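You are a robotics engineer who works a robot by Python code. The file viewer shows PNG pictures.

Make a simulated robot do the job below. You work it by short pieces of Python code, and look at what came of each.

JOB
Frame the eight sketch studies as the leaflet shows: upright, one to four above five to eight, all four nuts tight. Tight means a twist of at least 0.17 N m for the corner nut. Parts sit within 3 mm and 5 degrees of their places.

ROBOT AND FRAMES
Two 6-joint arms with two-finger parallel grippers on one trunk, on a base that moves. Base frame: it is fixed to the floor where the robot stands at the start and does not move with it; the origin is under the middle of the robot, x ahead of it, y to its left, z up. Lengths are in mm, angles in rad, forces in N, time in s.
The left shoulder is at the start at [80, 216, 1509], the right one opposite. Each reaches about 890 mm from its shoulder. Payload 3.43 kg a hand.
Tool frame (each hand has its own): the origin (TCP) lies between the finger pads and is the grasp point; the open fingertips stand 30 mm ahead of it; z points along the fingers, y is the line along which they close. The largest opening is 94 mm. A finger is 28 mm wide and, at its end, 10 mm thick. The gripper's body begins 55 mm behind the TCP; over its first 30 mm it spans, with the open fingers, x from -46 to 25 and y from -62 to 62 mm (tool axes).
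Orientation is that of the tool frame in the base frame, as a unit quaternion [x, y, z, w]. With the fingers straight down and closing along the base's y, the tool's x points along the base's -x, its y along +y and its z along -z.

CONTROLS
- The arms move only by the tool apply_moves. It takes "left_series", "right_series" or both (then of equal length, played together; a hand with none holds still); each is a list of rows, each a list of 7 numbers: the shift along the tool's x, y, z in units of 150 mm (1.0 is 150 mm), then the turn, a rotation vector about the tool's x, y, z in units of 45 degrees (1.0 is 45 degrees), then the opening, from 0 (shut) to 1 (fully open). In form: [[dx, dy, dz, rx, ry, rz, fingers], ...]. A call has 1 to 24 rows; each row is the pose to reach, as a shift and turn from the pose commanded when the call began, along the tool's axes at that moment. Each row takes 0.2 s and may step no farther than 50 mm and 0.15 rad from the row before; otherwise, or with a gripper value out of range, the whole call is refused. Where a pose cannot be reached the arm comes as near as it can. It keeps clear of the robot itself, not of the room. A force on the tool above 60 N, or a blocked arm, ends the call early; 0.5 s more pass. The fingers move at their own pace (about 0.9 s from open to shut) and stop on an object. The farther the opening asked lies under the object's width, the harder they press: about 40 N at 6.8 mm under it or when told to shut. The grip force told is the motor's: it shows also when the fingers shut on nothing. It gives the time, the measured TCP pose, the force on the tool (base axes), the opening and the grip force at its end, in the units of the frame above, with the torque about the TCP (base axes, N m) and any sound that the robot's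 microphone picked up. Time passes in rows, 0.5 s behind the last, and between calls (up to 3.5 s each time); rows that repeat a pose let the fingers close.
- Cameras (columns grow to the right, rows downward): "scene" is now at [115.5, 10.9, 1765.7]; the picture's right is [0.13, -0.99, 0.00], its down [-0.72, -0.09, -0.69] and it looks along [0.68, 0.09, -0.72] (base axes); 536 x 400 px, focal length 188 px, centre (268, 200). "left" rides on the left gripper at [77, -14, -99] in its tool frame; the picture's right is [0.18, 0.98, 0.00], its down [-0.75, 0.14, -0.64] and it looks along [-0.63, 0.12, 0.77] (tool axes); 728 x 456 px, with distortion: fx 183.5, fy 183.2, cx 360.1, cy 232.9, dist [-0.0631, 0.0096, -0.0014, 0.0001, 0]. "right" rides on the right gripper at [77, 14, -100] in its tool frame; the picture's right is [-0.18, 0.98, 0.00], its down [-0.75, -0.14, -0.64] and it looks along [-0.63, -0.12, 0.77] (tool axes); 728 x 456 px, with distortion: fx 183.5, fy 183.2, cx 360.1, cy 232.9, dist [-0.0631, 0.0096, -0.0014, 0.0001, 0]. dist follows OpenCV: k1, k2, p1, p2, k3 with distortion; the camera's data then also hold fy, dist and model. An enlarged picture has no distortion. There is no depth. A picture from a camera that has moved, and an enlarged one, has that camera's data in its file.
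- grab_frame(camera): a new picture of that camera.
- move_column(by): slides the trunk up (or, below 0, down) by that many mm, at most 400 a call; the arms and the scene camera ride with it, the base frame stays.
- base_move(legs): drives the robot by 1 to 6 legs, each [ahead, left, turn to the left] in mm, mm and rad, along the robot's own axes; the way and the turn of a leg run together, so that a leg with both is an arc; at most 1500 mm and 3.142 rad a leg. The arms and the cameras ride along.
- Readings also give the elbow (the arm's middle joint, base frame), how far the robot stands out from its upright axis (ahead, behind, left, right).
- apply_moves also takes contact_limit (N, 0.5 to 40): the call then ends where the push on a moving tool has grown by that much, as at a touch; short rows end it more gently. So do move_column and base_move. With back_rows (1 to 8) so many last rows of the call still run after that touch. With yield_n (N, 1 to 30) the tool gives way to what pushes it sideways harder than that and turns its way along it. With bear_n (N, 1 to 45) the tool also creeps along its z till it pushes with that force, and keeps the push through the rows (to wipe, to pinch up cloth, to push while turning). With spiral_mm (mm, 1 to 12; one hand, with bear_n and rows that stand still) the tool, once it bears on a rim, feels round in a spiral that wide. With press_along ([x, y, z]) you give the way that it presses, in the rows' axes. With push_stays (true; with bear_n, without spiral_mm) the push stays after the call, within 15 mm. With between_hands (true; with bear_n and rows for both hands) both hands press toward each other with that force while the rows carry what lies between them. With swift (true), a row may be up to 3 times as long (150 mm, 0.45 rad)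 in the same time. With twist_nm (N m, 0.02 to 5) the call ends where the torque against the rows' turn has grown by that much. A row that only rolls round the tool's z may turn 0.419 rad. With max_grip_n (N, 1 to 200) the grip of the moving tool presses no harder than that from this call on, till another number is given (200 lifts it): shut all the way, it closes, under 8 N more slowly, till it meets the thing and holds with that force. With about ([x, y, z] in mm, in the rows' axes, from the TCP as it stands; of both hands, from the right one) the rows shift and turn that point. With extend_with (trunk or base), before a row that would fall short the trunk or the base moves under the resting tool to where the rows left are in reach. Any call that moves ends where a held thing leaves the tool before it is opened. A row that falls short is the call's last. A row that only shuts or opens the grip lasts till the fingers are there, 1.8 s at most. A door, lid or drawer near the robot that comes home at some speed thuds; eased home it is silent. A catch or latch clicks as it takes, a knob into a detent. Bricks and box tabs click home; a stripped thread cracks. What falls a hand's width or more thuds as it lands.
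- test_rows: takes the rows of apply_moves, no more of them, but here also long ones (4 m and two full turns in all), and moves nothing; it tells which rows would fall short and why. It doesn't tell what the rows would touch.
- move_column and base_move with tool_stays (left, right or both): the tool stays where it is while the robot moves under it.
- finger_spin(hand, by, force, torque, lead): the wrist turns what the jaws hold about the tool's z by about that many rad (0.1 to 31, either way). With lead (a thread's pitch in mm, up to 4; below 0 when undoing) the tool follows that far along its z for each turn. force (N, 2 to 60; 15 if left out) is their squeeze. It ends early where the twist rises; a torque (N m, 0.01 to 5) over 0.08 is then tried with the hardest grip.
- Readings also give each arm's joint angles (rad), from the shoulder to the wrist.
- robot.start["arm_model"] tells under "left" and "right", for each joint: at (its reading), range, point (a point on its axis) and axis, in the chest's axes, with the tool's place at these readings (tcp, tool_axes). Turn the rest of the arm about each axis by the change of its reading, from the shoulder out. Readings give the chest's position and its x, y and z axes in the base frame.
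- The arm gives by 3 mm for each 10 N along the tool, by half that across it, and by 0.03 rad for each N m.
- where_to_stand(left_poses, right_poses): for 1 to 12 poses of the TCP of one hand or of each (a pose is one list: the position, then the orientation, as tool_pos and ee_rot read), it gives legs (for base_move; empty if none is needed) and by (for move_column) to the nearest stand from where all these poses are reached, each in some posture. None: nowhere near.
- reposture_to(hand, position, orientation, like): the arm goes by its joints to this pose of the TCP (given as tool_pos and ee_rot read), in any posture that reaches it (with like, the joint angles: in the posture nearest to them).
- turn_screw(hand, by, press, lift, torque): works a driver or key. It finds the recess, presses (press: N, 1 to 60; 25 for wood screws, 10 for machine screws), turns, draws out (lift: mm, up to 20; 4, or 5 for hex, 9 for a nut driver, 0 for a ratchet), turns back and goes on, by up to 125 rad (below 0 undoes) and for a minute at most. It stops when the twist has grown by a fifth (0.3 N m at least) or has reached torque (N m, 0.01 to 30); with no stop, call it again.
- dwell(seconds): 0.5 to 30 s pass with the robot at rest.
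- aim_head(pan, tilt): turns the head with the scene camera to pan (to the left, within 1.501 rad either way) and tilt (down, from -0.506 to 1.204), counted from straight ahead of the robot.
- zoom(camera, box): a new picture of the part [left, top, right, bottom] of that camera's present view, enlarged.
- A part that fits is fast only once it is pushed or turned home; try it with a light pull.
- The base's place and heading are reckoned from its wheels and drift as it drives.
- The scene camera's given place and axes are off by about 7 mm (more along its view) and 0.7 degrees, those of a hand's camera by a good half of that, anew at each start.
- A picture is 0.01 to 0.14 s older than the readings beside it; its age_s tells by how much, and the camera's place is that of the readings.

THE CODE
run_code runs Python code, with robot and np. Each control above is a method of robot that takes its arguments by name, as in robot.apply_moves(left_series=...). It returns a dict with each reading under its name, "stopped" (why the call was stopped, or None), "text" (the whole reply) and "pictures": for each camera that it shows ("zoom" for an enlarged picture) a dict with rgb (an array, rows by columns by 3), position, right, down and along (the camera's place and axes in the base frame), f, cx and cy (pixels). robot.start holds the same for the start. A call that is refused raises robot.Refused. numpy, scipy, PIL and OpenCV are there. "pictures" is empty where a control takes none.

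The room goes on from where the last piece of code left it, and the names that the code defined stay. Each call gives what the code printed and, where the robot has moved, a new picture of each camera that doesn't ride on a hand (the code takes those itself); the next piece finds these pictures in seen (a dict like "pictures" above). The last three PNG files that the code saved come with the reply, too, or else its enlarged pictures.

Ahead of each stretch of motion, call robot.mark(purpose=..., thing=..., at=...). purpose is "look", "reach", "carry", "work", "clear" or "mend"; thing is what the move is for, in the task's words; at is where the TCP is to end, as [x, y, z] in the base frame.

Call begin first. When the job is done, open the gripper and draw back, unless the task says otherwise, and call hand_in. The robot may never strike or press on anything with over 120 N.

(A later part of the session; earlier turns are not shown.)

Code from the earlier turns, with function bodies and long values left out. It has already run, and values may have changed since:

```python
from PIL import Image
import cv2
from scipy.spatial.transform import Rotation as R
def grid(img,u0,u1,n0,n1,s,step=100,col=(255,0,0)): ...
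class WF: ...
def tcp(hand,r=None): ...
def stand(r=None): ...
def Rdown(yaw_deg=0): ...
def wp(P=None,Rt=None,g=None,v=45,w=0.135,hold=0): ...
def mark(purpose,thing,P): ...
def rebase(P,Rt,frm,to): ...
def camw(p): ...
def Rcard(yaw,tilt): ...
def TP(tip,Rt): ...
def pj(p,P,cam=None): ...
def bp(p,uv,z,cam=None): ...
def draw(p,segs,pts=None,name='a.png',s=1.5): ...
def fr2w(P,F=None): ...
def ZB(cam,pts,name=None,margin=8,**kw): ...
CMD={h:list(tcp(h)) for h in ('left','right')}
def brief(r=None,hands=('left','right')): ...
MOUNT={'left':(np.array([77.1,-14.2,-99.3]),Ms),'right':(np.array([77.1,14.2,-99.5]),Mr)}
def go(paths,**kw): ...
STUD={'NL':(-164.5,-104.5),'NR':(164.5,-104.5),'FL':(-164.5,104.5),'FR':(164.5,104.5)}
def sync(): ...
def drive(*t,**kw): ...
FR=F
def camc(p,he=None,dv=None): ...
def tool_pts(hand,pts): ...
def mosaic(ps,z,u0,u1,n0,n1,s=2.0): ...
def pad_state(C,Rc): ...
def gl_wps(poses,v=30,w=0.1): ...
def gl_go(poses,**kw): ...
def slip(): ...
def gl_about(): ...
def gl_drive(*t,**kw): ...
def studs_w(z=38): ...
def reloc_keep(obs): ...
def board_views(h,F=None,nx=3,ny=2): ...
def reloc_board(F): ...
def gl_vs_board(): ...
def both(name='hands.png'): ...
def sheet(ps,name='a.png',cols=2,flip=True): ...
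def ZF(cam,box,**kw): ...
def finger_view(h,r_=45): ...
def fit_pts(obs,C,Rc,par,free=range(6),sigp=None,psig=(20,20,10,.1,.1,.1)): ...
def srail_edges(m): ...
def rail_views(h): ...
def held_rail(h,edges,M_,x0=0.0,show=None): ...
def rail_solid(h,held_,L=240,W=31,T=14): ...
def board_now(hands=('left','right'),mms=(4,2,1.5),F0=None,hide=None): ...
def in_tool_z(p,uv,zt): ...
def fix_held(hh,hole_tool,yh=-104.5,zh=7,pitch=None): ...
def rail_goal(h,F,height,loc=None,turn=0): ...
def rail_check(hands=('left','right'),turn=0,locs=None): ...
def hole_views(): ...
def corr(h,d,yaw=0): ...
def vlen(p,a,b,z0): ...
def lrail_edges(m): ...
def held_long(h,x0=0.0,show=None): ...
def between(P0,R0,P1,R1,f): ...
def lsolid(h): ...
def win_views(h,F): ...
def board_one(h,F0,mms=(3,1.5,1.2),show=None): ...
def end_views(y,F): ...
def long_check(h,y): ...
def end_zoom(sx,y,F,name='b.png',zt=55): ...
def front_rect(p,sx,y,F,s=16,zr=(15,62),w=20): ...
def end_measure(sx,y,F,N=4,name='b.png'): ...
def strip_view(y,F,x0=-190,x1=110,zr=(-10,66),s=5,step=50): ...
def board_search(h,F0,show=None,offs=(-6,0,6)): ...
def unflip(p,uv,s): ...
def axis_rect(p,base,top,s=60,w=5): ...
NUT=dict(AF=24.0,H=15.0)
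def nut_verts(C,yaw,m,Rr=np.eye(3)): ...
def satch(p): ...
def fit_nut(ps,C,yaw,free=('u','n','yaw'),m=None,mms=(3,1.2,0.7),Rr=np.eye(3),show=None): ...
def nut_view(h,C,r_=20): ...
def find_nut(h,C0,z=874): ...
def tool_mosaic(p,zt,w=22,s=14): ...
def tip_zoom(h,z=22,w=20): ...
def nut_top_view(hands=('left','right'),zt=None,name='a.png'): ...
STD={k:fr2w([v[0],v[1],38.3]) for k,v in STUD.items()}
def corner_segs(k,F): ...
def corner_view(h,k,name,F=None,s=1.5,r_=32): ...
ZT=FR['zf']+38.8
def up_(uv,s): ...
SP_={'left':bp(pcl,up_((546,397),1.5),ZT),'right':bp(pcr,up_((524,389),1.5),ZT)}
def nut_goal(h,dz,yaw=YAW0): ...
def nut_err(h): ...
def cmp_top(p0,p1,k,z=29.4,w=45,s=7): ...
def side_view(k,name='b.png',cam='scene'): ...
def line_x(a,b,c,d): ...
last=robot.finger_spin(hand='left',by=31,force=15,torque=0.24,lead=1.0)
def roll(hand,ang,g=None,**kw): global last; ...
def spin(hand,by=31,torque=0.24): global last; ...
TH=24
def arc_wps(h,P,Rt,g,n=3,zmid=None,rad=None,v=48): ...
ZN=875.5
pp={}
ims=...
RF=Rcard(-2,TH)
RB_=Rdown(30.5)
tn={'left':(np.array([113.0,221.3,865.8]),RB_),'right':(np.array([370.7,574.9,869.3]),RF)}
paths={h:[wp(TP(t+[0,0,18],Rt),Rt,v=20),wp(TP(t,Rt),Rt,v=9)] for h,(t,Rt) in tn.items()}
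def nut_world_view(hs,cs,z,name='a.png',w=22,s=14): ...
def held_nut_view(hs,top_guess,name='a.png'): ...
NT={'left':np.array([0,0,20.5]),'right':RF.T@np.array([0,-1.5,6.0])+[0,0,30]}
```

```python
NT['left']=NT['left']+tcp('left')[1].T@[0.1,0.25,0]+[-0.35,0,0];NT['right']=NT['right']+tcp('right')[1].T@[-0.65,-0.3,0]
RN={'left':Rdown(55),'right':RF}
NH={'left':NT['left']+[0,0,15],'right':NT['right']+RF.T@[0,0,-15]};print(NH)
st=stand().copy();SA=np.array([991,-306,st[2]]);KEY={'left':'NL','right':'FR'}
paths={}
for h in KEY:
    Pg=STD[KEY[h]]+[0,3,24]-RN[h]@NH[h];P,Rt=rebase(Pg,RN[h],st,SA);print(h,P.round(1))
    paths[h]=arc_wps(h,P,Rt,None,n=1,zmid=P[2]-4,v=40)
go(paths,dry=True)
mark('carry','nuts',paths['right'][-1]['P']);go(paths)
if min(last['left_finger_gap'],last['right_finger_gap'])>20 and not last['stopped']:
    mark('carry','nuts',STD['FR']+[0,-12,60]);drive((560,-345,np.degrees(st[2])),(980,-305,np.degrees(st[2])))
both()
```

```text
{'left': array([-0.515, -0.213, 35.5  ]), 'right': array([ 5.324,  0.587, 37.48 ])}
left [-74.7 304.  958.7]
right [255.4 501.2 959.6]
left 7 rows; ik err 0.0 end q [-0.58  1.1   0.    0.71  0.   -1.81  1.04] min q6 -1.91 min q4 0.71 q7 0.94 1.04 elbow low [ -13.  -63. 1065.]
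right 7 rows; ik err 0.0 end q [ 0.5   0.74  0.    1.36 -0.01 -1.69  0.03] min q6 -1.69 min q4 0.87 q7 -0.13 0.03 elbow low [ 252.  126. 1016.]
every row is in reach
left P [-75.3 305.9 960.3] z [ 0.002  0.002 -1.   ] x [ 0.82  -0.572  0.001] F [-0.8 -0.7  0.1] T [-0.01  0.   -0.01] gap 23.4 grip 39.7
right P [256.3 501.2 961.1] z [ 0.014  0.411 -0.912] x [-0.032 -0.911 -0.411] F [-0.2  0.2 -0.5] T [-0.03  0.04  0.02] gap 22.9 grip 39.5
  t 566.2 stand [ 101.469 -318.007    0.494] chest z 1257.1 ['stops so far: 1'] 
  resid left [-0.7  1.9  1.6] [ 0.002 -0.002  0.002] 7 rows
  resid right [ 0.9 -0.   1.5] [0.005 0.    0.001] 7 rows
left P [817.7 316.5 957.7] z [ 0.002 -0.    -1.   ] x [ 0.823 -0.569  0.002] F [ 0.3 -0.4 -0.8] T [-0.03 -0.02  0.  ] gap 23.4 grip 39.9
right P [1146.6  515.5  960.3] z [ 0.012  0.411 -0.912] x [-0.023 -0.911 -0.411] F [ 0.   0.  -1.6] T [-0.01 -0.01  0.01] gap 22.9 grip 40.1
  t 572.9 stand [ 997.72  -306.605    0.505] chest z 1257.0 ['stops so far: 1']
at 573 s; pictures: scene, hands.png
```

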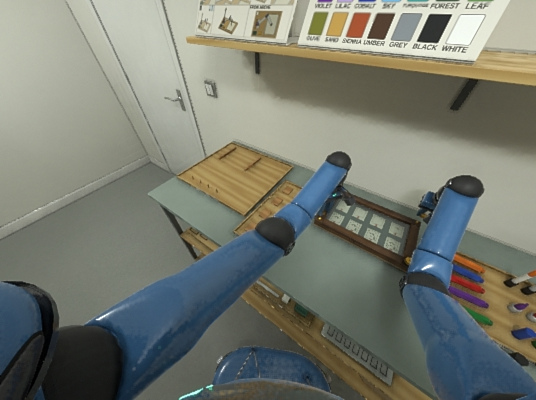

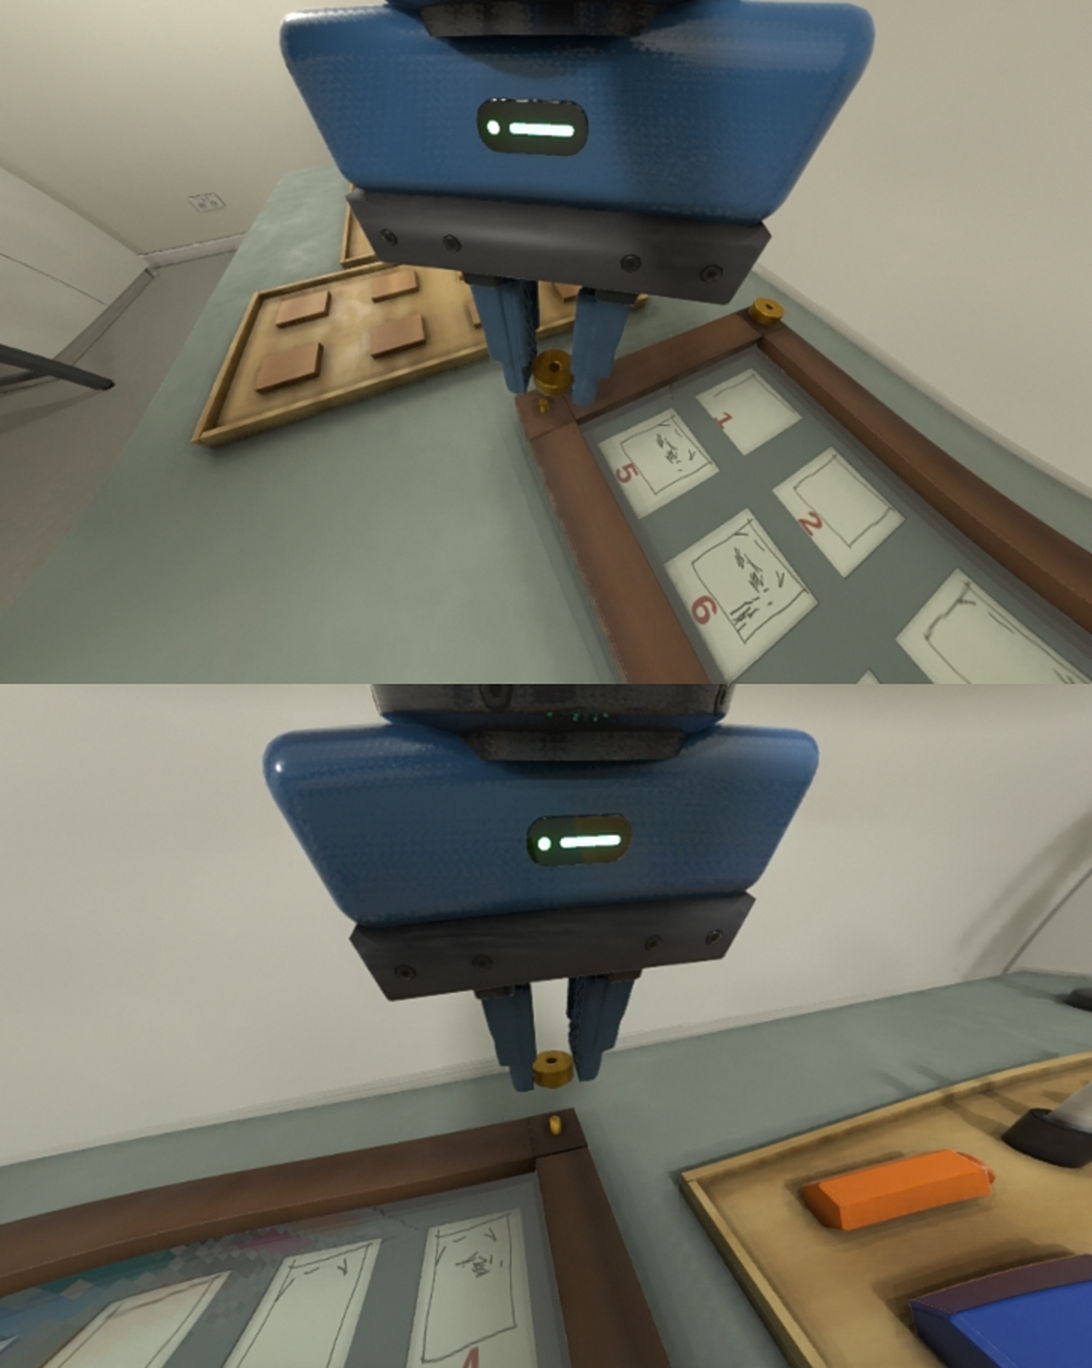

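```python
import inspect
print(FR, STD, ZT, SP_, NH, NT)
print(brief())
```

```text
{'u': 979.6497727596849, 'n': 417.0503817146868, 'yaw': -0.3286064180348274, 'zf': 860.857362959526, 'rh': 3.1, 'pu': 74, 'pn': 88, 'wi': 59, 'hi': 75, 'rw': 2, 'WW': 311.0, 'WH': 191.0, 'wh': 15.0, 'ww': 24.5} {'NL': array([814.553, 313.496, 899.157]), 'NR': array([1143.548,  311.609,  899.157]), 'FL': array([815.752, 522.492, 899.157]), 'FR': array([1144.746,  520.605,  899.157])} 899.6573629595259 {'left': array([815.453, 523.654, 899.657]), 'right': array([1143.796,  313.622,  899.657])} {'left': array([-0.515, -0.213, 35.5  ]), 'right': array([ 5.324,  0.587, 37.48 ])} {'left': array([-0.515, -0.213, 20.5  ]), 'right': array([-0.777,  0.587, 23.777])}
left P [817.7 316.5 957.7] z [ 0.002 -0.    -1.   ] x [ 0.823 -0.569  0.002] F [ 0.3 -0.4 -0.8] T [-0.03 -0.02  0.  ] gap 23.4 grip 39.9
right P [1146.6  515.5  960.3] z [ 0.012  0.411 -0.912] x [-0.023 -0.911 -0.411] F [ 0.   0.  -1.6] T [-0.01 -0.01  0.01] gap 22.9 grip 40.1
  t 572.9 stand [ 997.72  -306.605    0.505] chest z 1257.0 ['stops so far: 1'] 
None
at 573 s; pictures: none, as the robot has not moved
```

```python
Fl=board_search('left',FR,show='a.png',offs=(-8,-4,0,4,8))
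print({k:round(Fl[k],2) for k in ('u','n','yaw','zf')})
Fr_=board_search('right',FR,show='b.png',offs=(-8,-4,0,4,8))
print({k:round(Fr_[k],2) for k in ('u','n','yaw','zf')})
```

```text
left {'u': 981.58, 'n': 413.88, 'yaw': -0.13, 'zf': 861.0} 165 0.13 0
{'u': 981.58, 'n': 413.88, 'yaw': -0.13, 'zf': 861.0}
right {'u': 979.21, 'n': 417.04, 'yaw': 0.03, 'zf': 861.86} 35 0.38 2
{'u': 979.21, 'n': 417.04, 'yaw': 0.03, 'zf': 861.86}
at 573 s; pictures: a.png, b.png
```

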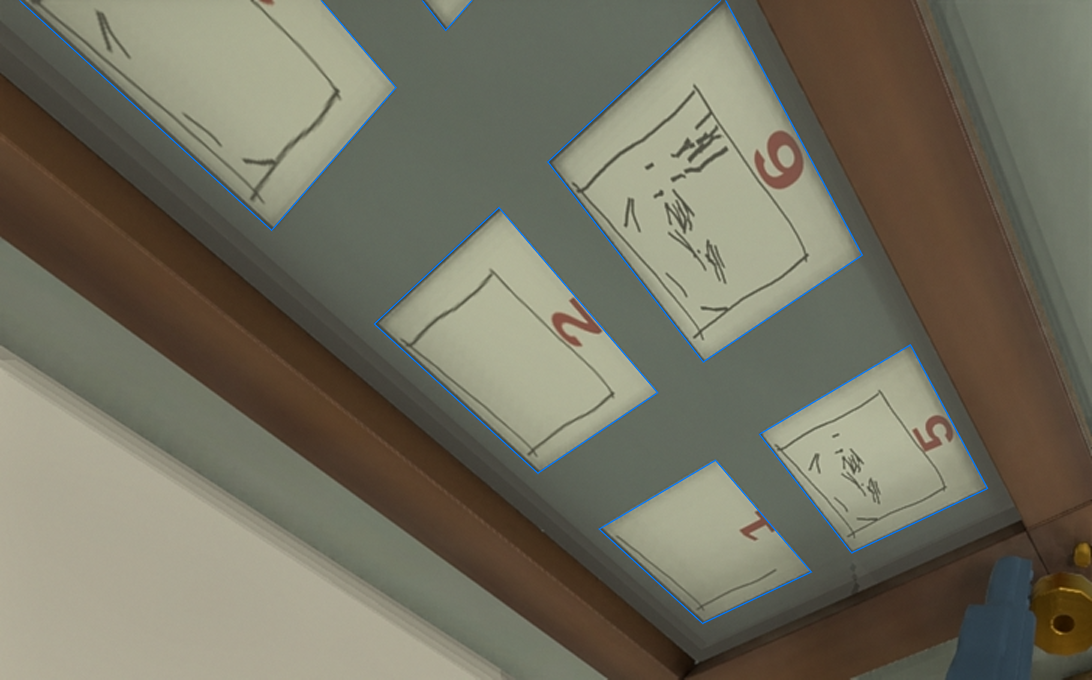

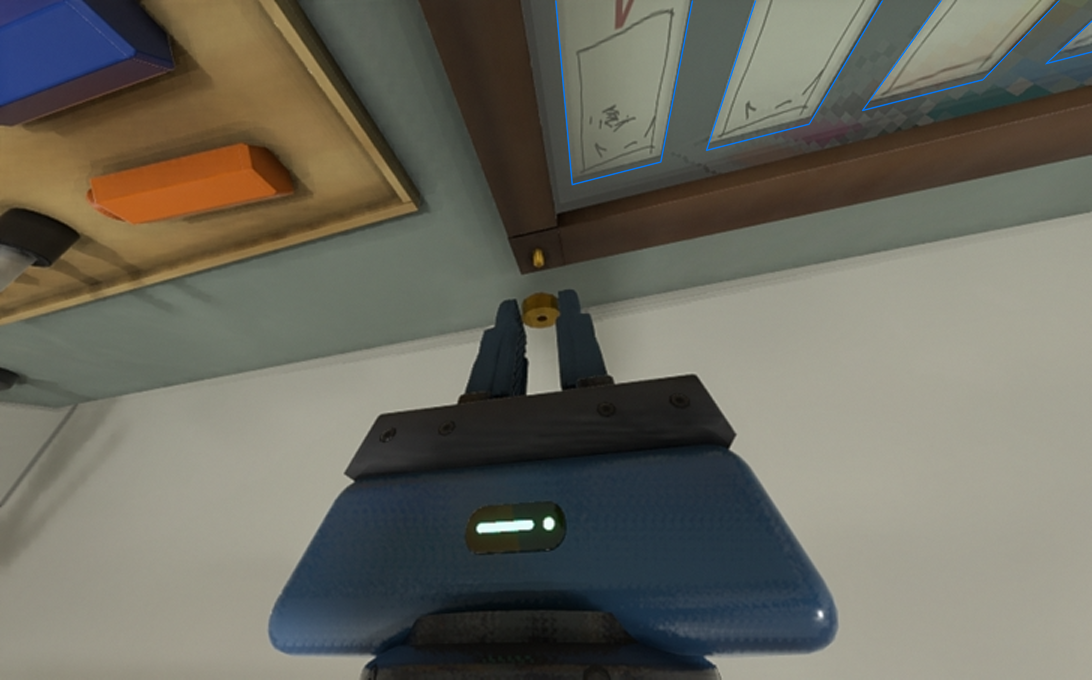

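```python
reloc_board(Fl); sync()
Fh={'left':dict(FR,zf=Fl['zf']),'right':dict(FR)}
pL=corner_view('left','NL','a.png'); pR=corner_view('right','FR','b.png')
print(pL['rgb'].shape,pR['rgb'].shape)
for h,p,k in (('left',pL,'NL'),('right',pR,'FR')):
    print(h,(np.array(pj(p,STD[k]+[0,0,0.5]))+.5)*1.5-.5)
brief()
```

```text
stand [ 993.3 -303.5] 28.73
(453, 728, 3) (453, 728, 3)
left [558.146 392.4  ]
right [590.538 426.815]
left P [815.4 320.2 957.7] z [ 0.002 -0.    -1.   ] x [ 0.821 -0.571  0.002] F [ 0.2 -0.4 -0.8] T [-0.03 -0.01  0.  ] gap 23.4 grip 39.9
right P [1145.   518.1  960.3] z [ 0.013  0.411 -0.912] x [-0.026 -0.911 -0.411] F [ 0.   0.  -1.6] T [-0.01 -0.    0.01] gap 22.9 grip 40.1
  t 572.9 stand [ 993.318 -303.483    0.502] chest z 1257.0 ['stops so far: 1']
at 573 s; pictures: a.png, b.png
```

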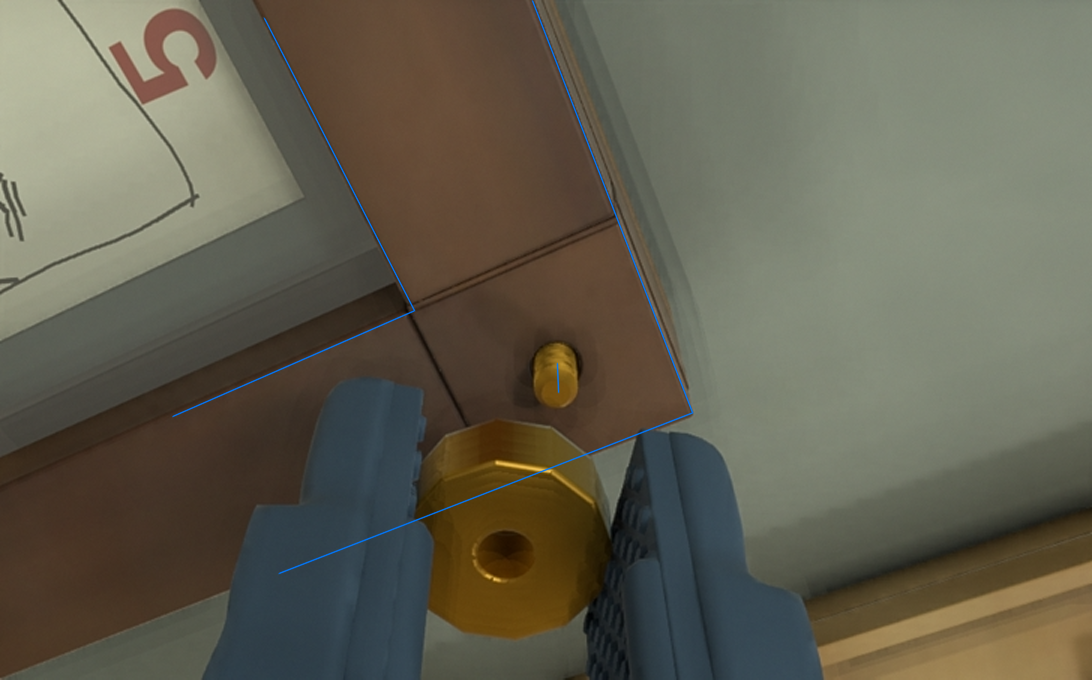

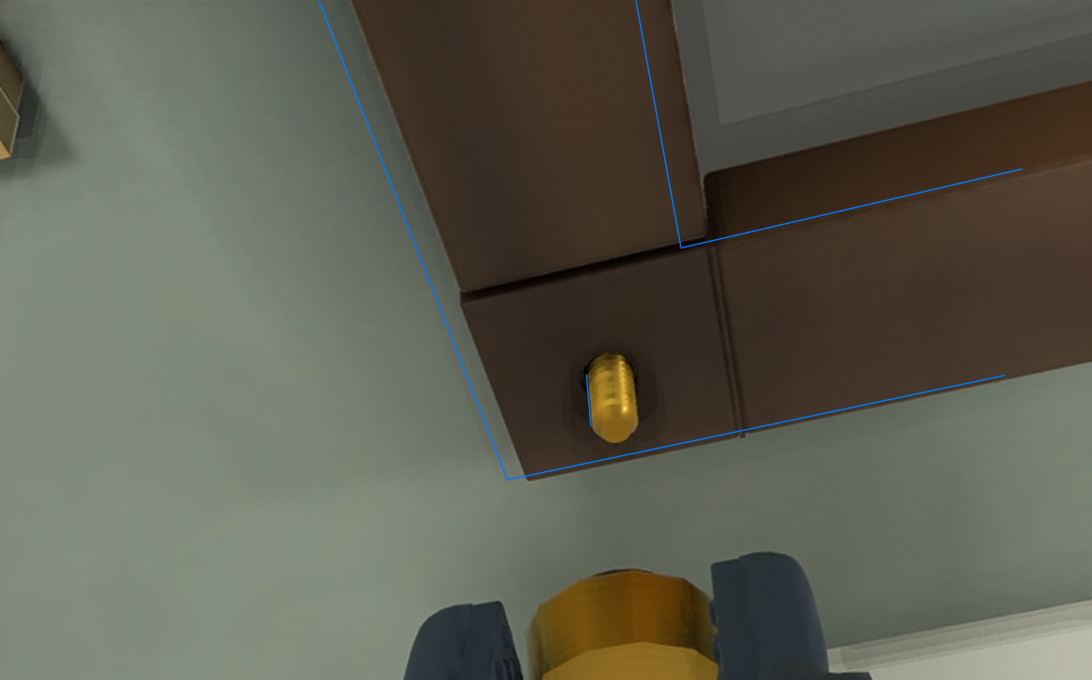

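```python
ims=[]
for p,c in ((pL,(556,380)),(pR,(612,405))):
    x,y=int(c[0]/1.5),int(c[1]/1.5)
    im=cv2.resize(p['rgb'][y-40:y+40,x-40:x+40],None,fx=7,fy=7,interpolation=cv2.INTER_CUBIC)
    ims.append(im);print(x-40,y-40)
Image.fromarray(np.hstack(ims)).save('a.png')
print(pL['f'],pR['f'])
for h,p,k in (('left',pL,'NL'),('right',pR,'FR')):
    print(h,camc(p) if False else '', pj(p,STD[k]+[0,0,0.5]), pj(p,STD[k]+[1,0,0.5]),pj(p,STD[k]+[0,1,0.5]),pj(p,STD[k]+[0,0,1.5]))
```

```text
330 213
368 230
846.7 847.5
left  [371.931 261.434] [369.997 257.274] [367.421 263.287] [372.025 263.67 ]
right  [393.525 284.377] [388.431 285.491] [394.712 288.274] [393.872 288.215]
at 573 s; pictures: a.png
```

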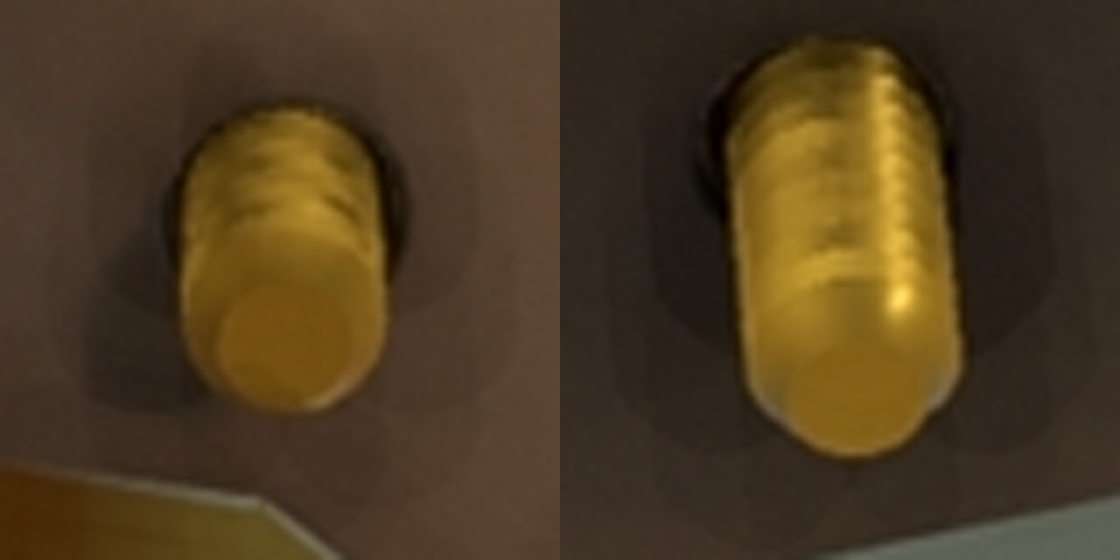

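```python
SP_['left']=bp(pL,up_((285,344),7)+[330,213],ZT)
SP_['right']=bp(pR,up_((297,402),7)+[368,230],ZT)
print(SP_)
for h in ('left','right'):
    nut_err(h); print(h,'CMD',CMD[h][0].round(2),'tcp',tcp(h)[0].round(2)); print(np.degrees(R.from_matrix(RN[h]@tcp(h)[1].T).as_rotvec()).round(2))
```

```text
{'left': array([814.633, 313.826, 899.657]), 'right': array([1141.848,  522.103,  899.657])}
left nut underside minus stud tip [ 0.69  6.61 22.26]
left CMD [815.44 320.19 957.7 ] tcp [815.44 320.19 957.7 ]
[ 0.01  0.11 -0.15]
right nut underside minus stud tip [ 2.38  6.27 24.18]
right CMD [1145.05  518.09  960.3 ] tcp [1145.05  518.09  960.3 ]
[-0.27  0.08 -0.34]
at 573 s; pictures: 2246_zoom.png, 2248_zoom.png
```

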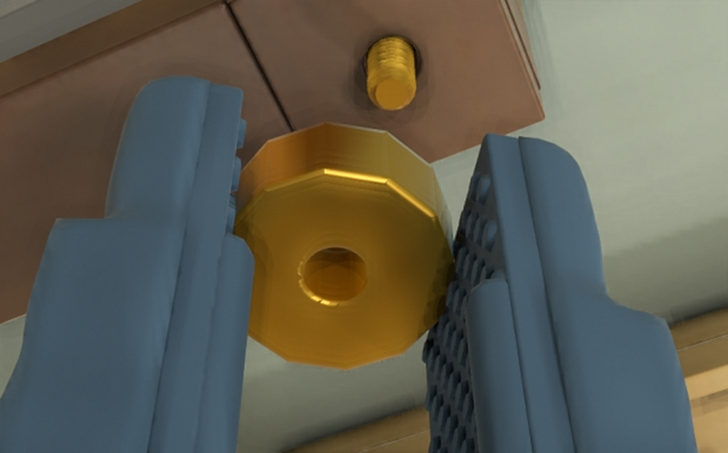

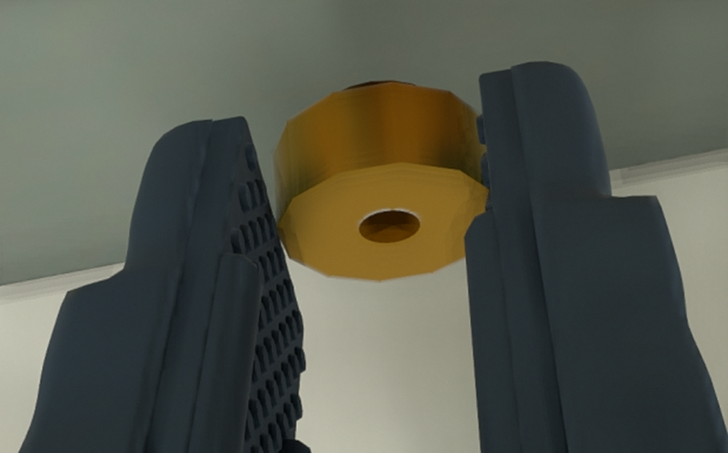

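```python
ps=held_nut_view(['left','right'],NT)
```

```text
at 573 s; pictures: a.png
```

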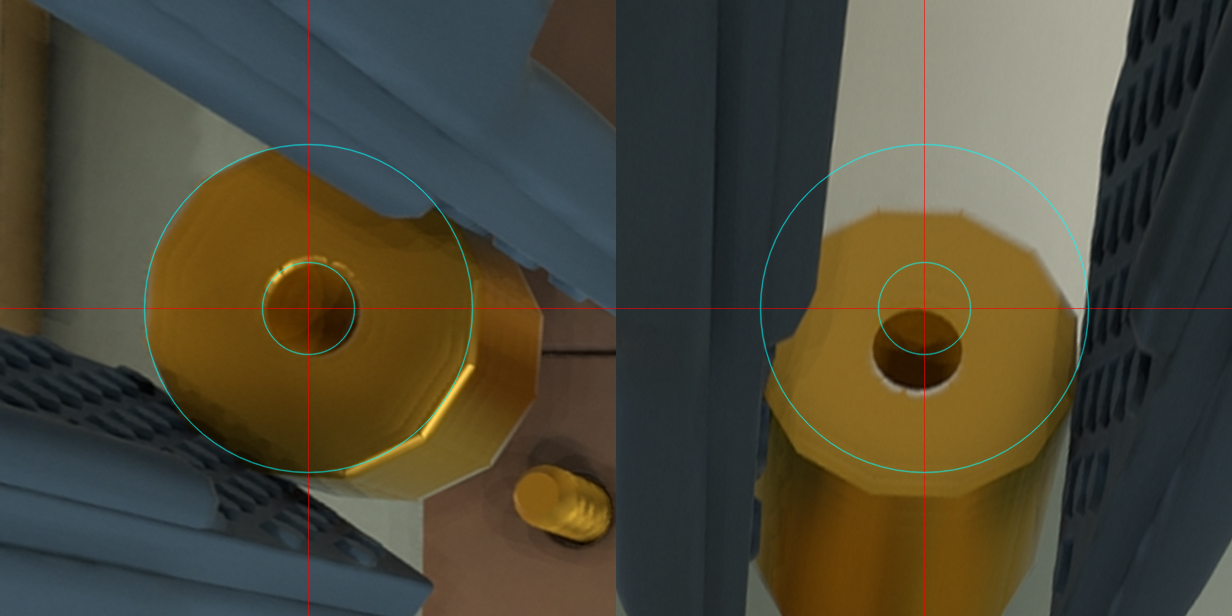

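```python
h='right';P,Rt=tcp(h);c=P+Rt@NT[h]
pz=ZB(h,[c+[x,y,z] for x in (-15,15) for y in (-15,15) for z in (-16,3)],margin=1)
print(pz['rgb'].shape,pz['f'])
Image.fromarray(cv2.resize(pz['rgb'],None,fx=2,fy=2,interpolation=cv2.INTER_CUBIC)).save('a.png')
h='left';P,Rt=tcp(h);c=P+Rt@NT[h]
pzl=ZB(h,[c+[x,y,z] for x in (-15,15) for y in (-15,15) for z in (-16,3)],margin=1)
Image.fromarray(cv2.resize(pzl['rgb'],None,fx=2,fy=2,interpolation=cv2.INTER_CUBIC)).save('b.png')
```

```text
(453, 728, 3) 1718.9
at 573 s; pictures: a.png, b.png
```

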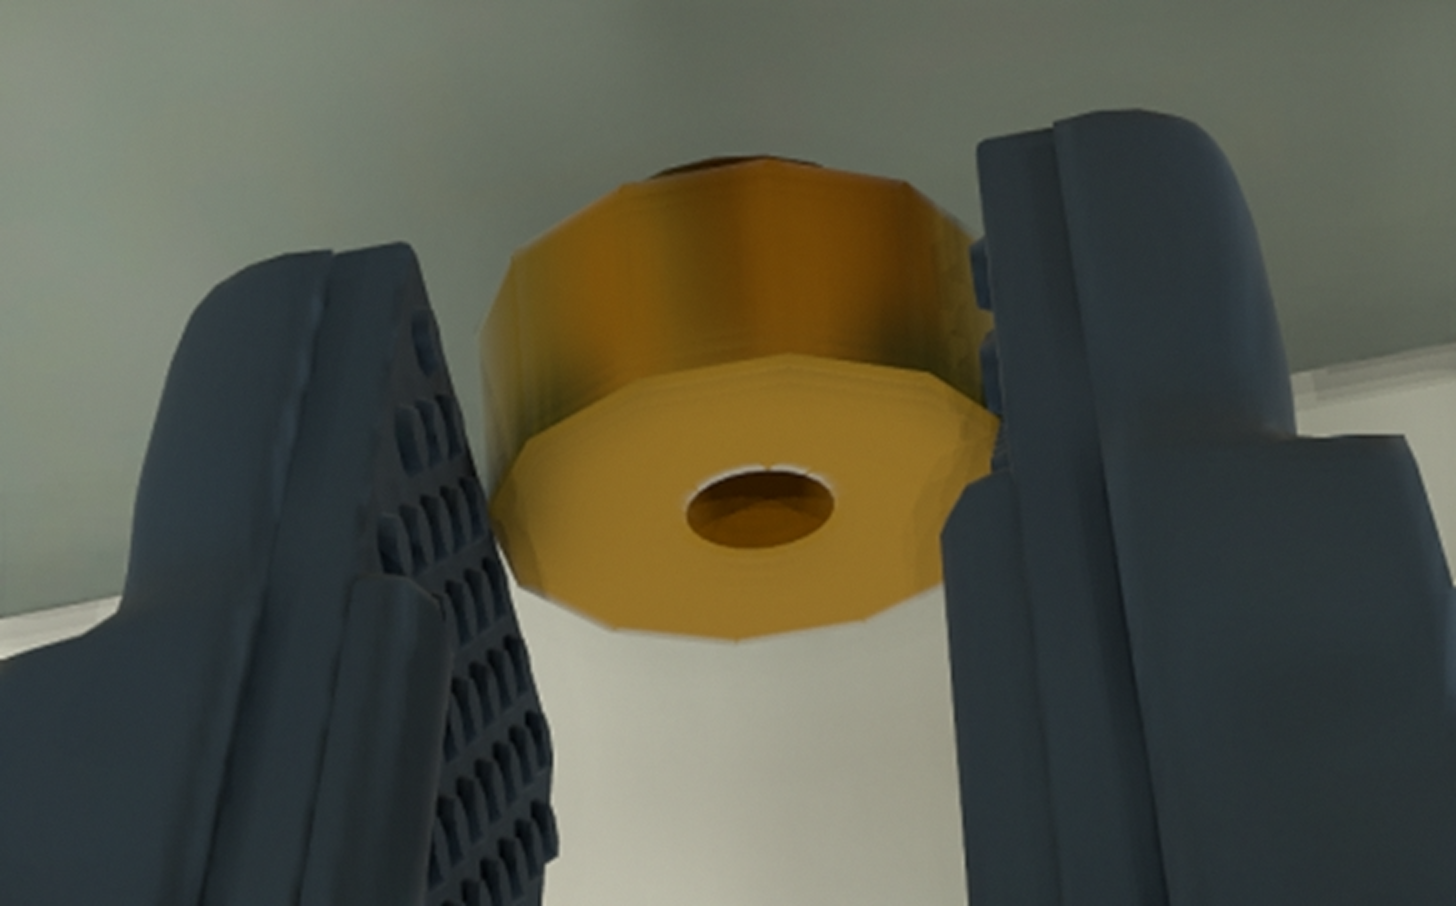

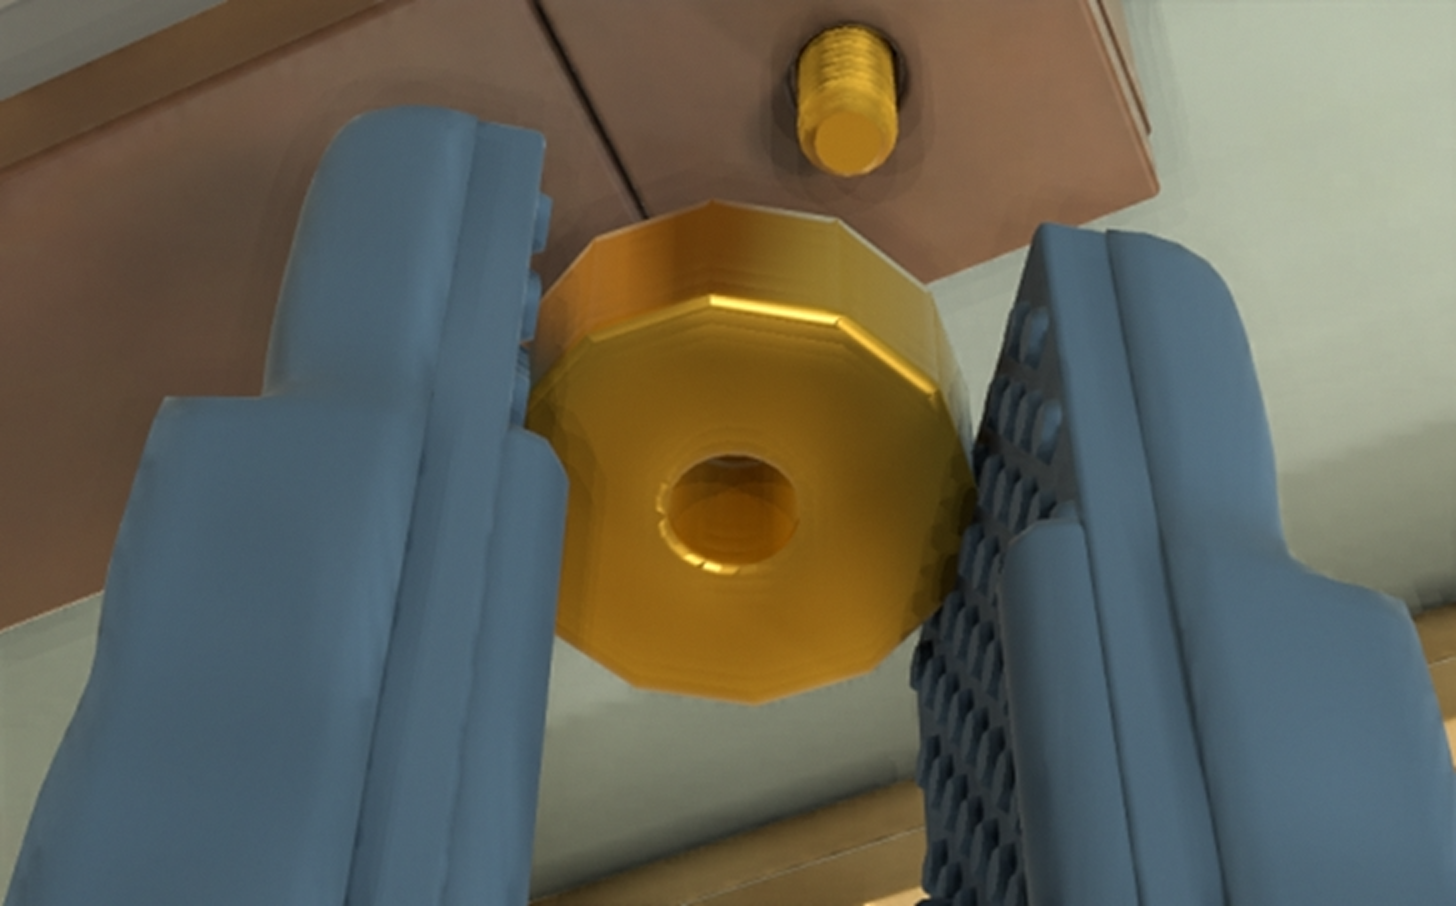

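```python
from scipy.optimize import least_squares
def nut_pts(x,r,hh,idx,lev,P,Rt):
    # x: top centre in tool (3), rotvec of nut axes in tool (3); nut z points down through the nut
    Rn=R.from_rotvec(x[3:6]).as_matrix();a=np.radians(30*np.array(idx,float))
    q=np.c_[r*np.cos(a),r*np.sin(a),hh*np.array(lev,float)]
    return P+(x[:3]+q@Rn.T)@Rt.T
def pjs(p,W): return np.array([pj(p,w) for w in W])
def order_sign(p):
    P,Rt=p['tool'];return pjs(p,nut_pts(np.r_[0,0,20,0,0,0.],12,10,[0,1,-1],[0,0,0],P,Rt))
print(order_sign(pz)*2,order_sign(pzl)*2)
oL=[(-1,0,592,338),(0,0,712,299),(1,0,840,320),(2,0,935,395),(5,0,872,672),(6,0,755,704),(7,0,636,686),(-1,1,594,238),(0,1,714,200),(1,1,838,219),(2,1,931,290)]
oR=[(-2,0,527,440),(-1,0,639,378),(0,0,789,353),(1,0,929,373),(-4,0,519,587),(-5,0,613,630),(6,0,738,640),(5,0,864,620),(-2,1,513,256),(-1,1,623,184),(0,1,768,158),(1,1,906,182)]
def fitnut(p,o,x0,r=None,hh=None,zfix=None):
    o=np.array(o,float);P,Rt=p['tool'];uv=up_(o[:,2:],2)
    def f(x):
        e=(pjs(p,nut_pts(x,r or x[6],hh or x[7],o[:,0],o[:,1],P,Rt))-uv).ravel()
        return np.r_[e,0 if zfix is None else 100*(x[2]-zfix),1e-3*(x[6]-12),1e-3*(x[7]-10)]
    s=least_squares(f,np.r_[x0,12,10]);x=s.x;ax=Rt@R.from_rotvec(x[3:6]).as_matrix()[:,2]
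    print('top',x[:3].round(2),'rot',np.degrees(x[3:6]).round(1),'r,hh',x[6:].round(2),'rms',np.sqrt(np.mean(s.fun**2)).round(2),'axis world',ax.round(3));return x
xl=fitnut(pzl,oL,np.r_[NT['left'],0,0,-0.25],zfix=20.5)
xr=fitnut(pz,oR,np.r_[NT['right'],0,0.42,0.25],r=xl[6])
xr2=fitnut(pz,oR,np.r_[NT['right'],0,0.42,0.25],zfix=NT['right'][2])
```

```text
[[689.546 335.611]
 [841.432 345.058]
 [554.943 395.105]] [[784.891 304.34 ]
 [901.564 354.33 ]
 [654.177 312.988]]
top [-0.26 -0.23 20.5 ] rot [  0.2   0.6 -15.5] r,hh [12.13  9.85] rms 0.81 axis world [ 0.014 -0.001 -1.   ]
top [ 0.09  0.68 25.82] rot [ 3.6 28.5 14.7] r,hh [12.    9.53] rms 0.8 axis world [-0.002 -0.076 -0.997]
top [ 1.29  0.9  23.78] rot [ 3.6 28.5 14.7] r,hh [11.94  9.38] rms 0.8 axis world [-0.002 -0.076 -0.997]
at 573 s; pictures: none, as the robot has not moved
```

```python
F2=board_one('right',dict(FR,u=FR['u']-2.9,n=FR['n']+1.5),mms=(2.5,1.0),show='a.png')[0]
print({k:round(F2[k],2) for k in ('u','n','yaw','zf')}, fr2w([*STUD['FR'],38.8],F2))
print(bp(pR,up_((297,402),7)+[368,230],F2['zf']+38.8))
```

```text
right {'u': 977.29, 'n': 418.54, 'yaw': -0.16, 'zf': 861.87} 35 0.37 2
{'u': 977.29, 'n': 418.54, 'yaw': -0.16, 'zf': 861.87} [1142.078  522.589  900.674]
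[1141.718  521.142  900.674]
at 573 s; pictures: a.png
```

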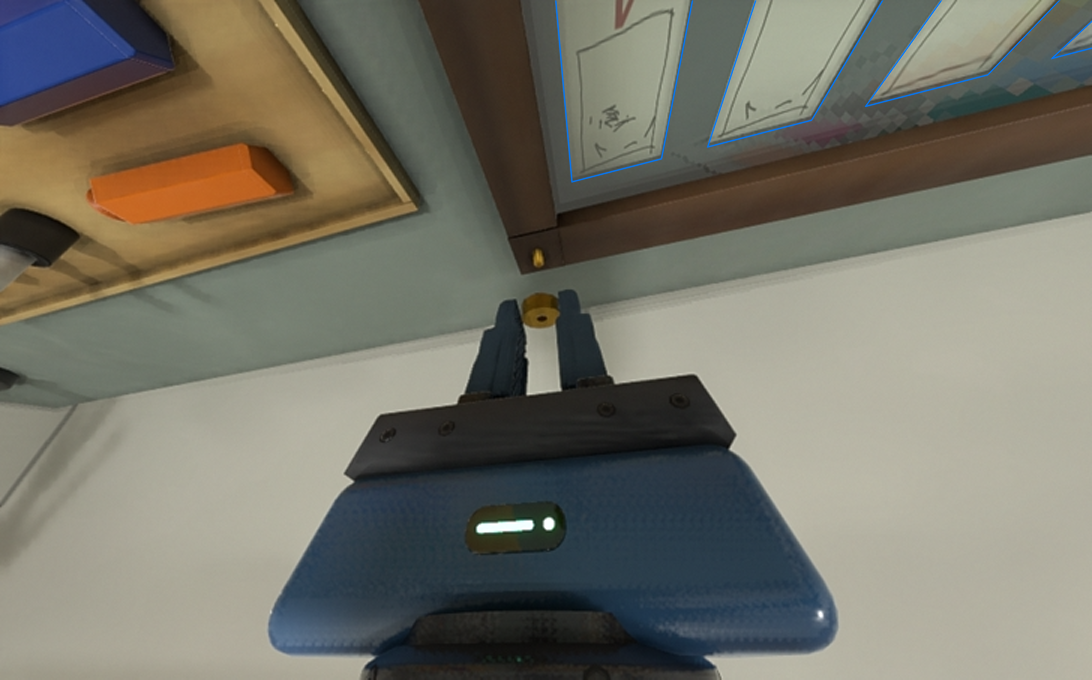

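```python
SP_['right']=np.array([1141.85,522.2,899.6])
axR=R.from_rotvec(xr[3:6]).as_matrix()[:,2]
NT['right']=np.array([0.3,0.7,25.5]);NH['right']=NT['right']+15*axR
NT['left']=np.array([-0.35,-0.23,20.5]);NH['left']=np.array([-0.3,-0.25,35.5])
Rt=tcp('right')[1];a=Rt@axR;w=np.cross(a,[0,0,-1.]);RN['right']=R.from_rotvec(0.9*w).as_matrix()@Rt
print(NH, RN['right'].round(3))
def ngoal(h,dz): return SP_[h]+[0,0,dz]-RN[h]@NH[h],RN[h]
for h in RN: print(h,ngoal(h,3)[0].round(1),ngoal(h,-6)[0].round(1))
mark('carry','corner nuts onto the last two studs',ngoal('left',-5.4)[0])
go({h:[wp(*ngoal(h,3.5),v=7,w=0.04)] for h in ('left','right')},blend=1.5,settle=1)
for h in ('left','right'): nut_err(h)
```

```text
{'left': array([-0.3 , -0.25, 35.5 ]), 'right': array([ 7.494,  0.726, 38.662])} [[-0.025 -1.     0.015]
 [-0.881  0.029  0.473]
 [-0.473 -0.002 -0.881]]
left [814.7 313.4 938.2] [814.7 313.4 929.2]
right [1142.2  510.5  940.2] [1142.2  510.5  931.2]
left P [816.  312.  939.5] z [ 0.002  0.002 -1.   ] x [ 0.821 -0.571  0.001] F [ 0.   0.1 -0.3] T [-0.01 -0.    0.03] gap 23.4 grip 40.5
right P [1143.3  509.6  941.1] z [ 0.015  0.474 -0.88 ] x [-0.025 -0.88  -0.475] F [ 0.9  0.3 -1. ] T [-0.01 -0.04  0.01] gap 22.9 grip 39.6
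  t 574.3 stand [ 993.455 -303.52     0.502] chest z 1257.2 ['stops so far: 1'] 
  resid left [ 1.3 -1.5  0.8] [ 0.002 -0.002  0.003] 6 rows
  resid right [ 1.1 -0.9  0.4] [0.002 0.001 0.   ] 6 rows
left nut underside minus stud tip [ 1.95 -0.43  3.8 ]
right nut underside minus stud tip [ 1.38 -1.06  4.01]
at 574 s; pictures: scene, 2273_zoom.png, 2275_zoom.png
```

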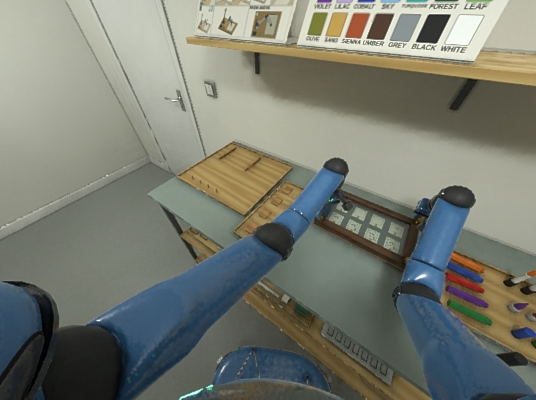

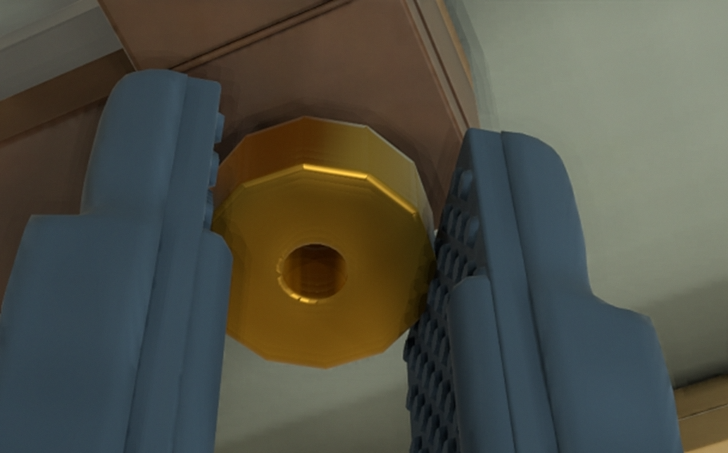

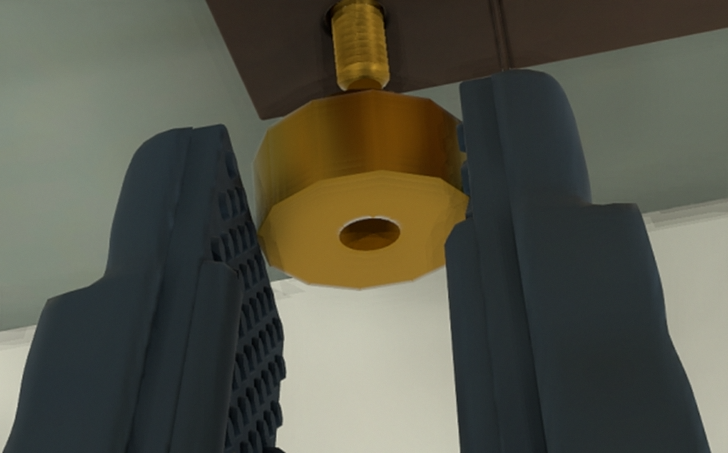

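```python
pR2=ZB('right',[SP_['right']+[x,y,z] for x in (-12,12) for y in (-12,12) for z in (-10,8)],margin=1)
print(pR2['tool'][0],tcp('right')[0],pR2['f'])
segs=[(SP_['right']+[3*np.cos(a),3*np.sin(a),z],SP_['right']+[3*np.cos(a+.4),3*np.sin(a+.4),z]) for a in np.arange(0,6.3,.4) for z in (-1,-9.3)]
segs+=[(SP_['right']+[2*np.cos(a),2*np.sin(a),0],SP_['right']+[2*np.cos(a+.4),2*np.sin(a+.4),0]) for a in np.arange(0,6.3,.4)]
draw(pR2,segs,name='a.png',s=1.5)
p=corner_view('left','NL','b.png');print(p['tool'][0],tcp('left')[0],CMD['left'][0])
p=corner_view('right','FR','c.png',F=dict(FR,u=FR['u']-2.9,n=FR['n']+1.6))
```

```text
[1143.544  509.384  941.199] [1143.271  509.563  941.1  ] 1953.9
[816.626 312.991 938.954] [816.018 311.978 939.5  ] [815.184 312.934 938.952]
at 574 s; pictures: a.png, b.png, c.png
```

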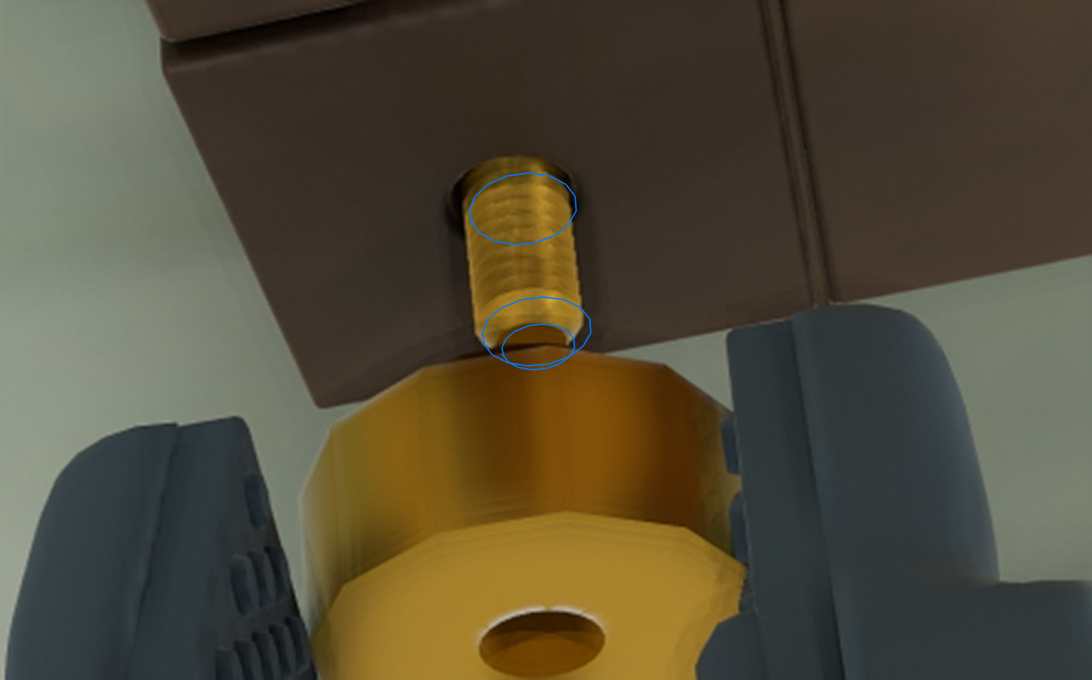

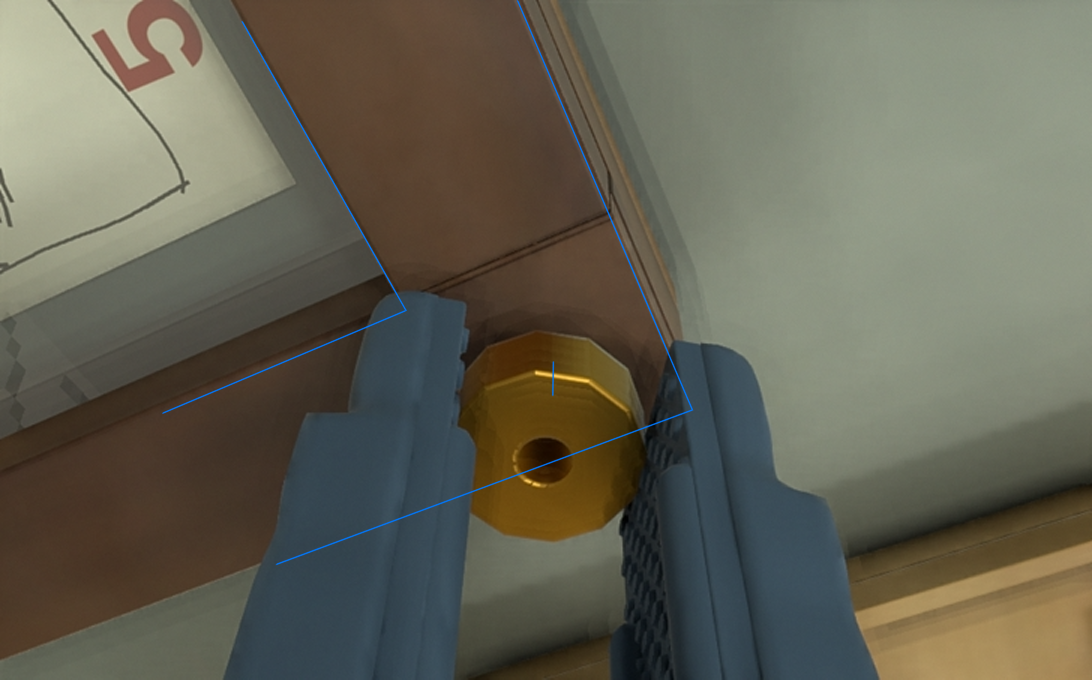

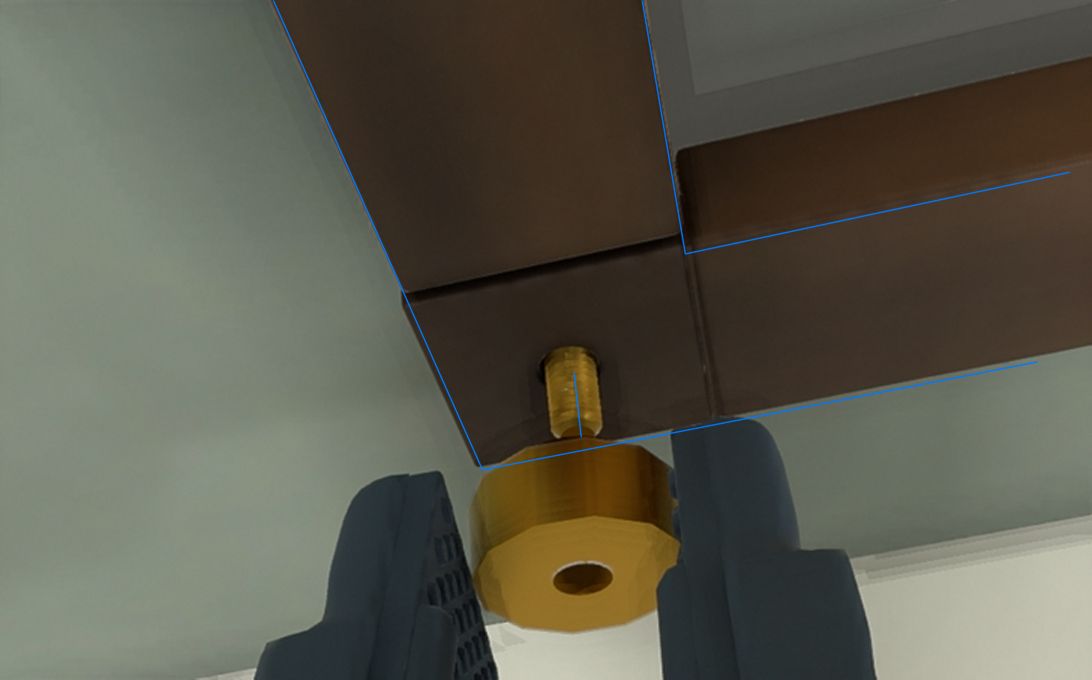

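```python
r=robot.grab_frame(camera='left');print([k for k in r.keys()]);print(r['text'][:600])
for h in ('left','right'):
    p=tip_zoom(h);o,M=camw(p);t,Mm=MOUNT[h];R2=M@Mm.T;Pc=o-R2@t
    print(h,'cam-derived',Pc.round(2),'reading',tcp(h)[0].round(2),'rot diff',np.degrees(R.from_matrix(R2@tcp(h)[1].T).as_rotvec()).round(2),'err',(Pc+R2@NH[h]-SP_[h]).round(2))
F3=board_one('left',FR,mms=(2.5,1.0))[0]
print(fr2w([*STUD['NL'],38.8],F3),STD['NL'],SP_['left'])
```

```text
['stopped', 'text', 'taken', 'pictures']
taken
left cam-derived [817.2  313.92 938.4 ] reading [816.02 311.98 939.5 ] rot diff [-0.13  0.05 -0.04] err [2.51 0.45 3.25]
right cam-derived [1143.92  509.18  941.28] reading [1143.27  509.56  941.1 ] rot diff [-0.03 -0.08 -0.07] err [ 1.79 -1.28  4.08]
left {'u': 980.27, 'n': 416.81, 'yaw': -0.3, 'zf': 861.28} 150 0.17 0
[815.23  313.165 900.079] [814.553 313.496 899.157] [814.633 313.826 899.657]
at 574 s; pictures: 2295_zoom.png, 2297_zoom.png, 2299_zoom.png
```

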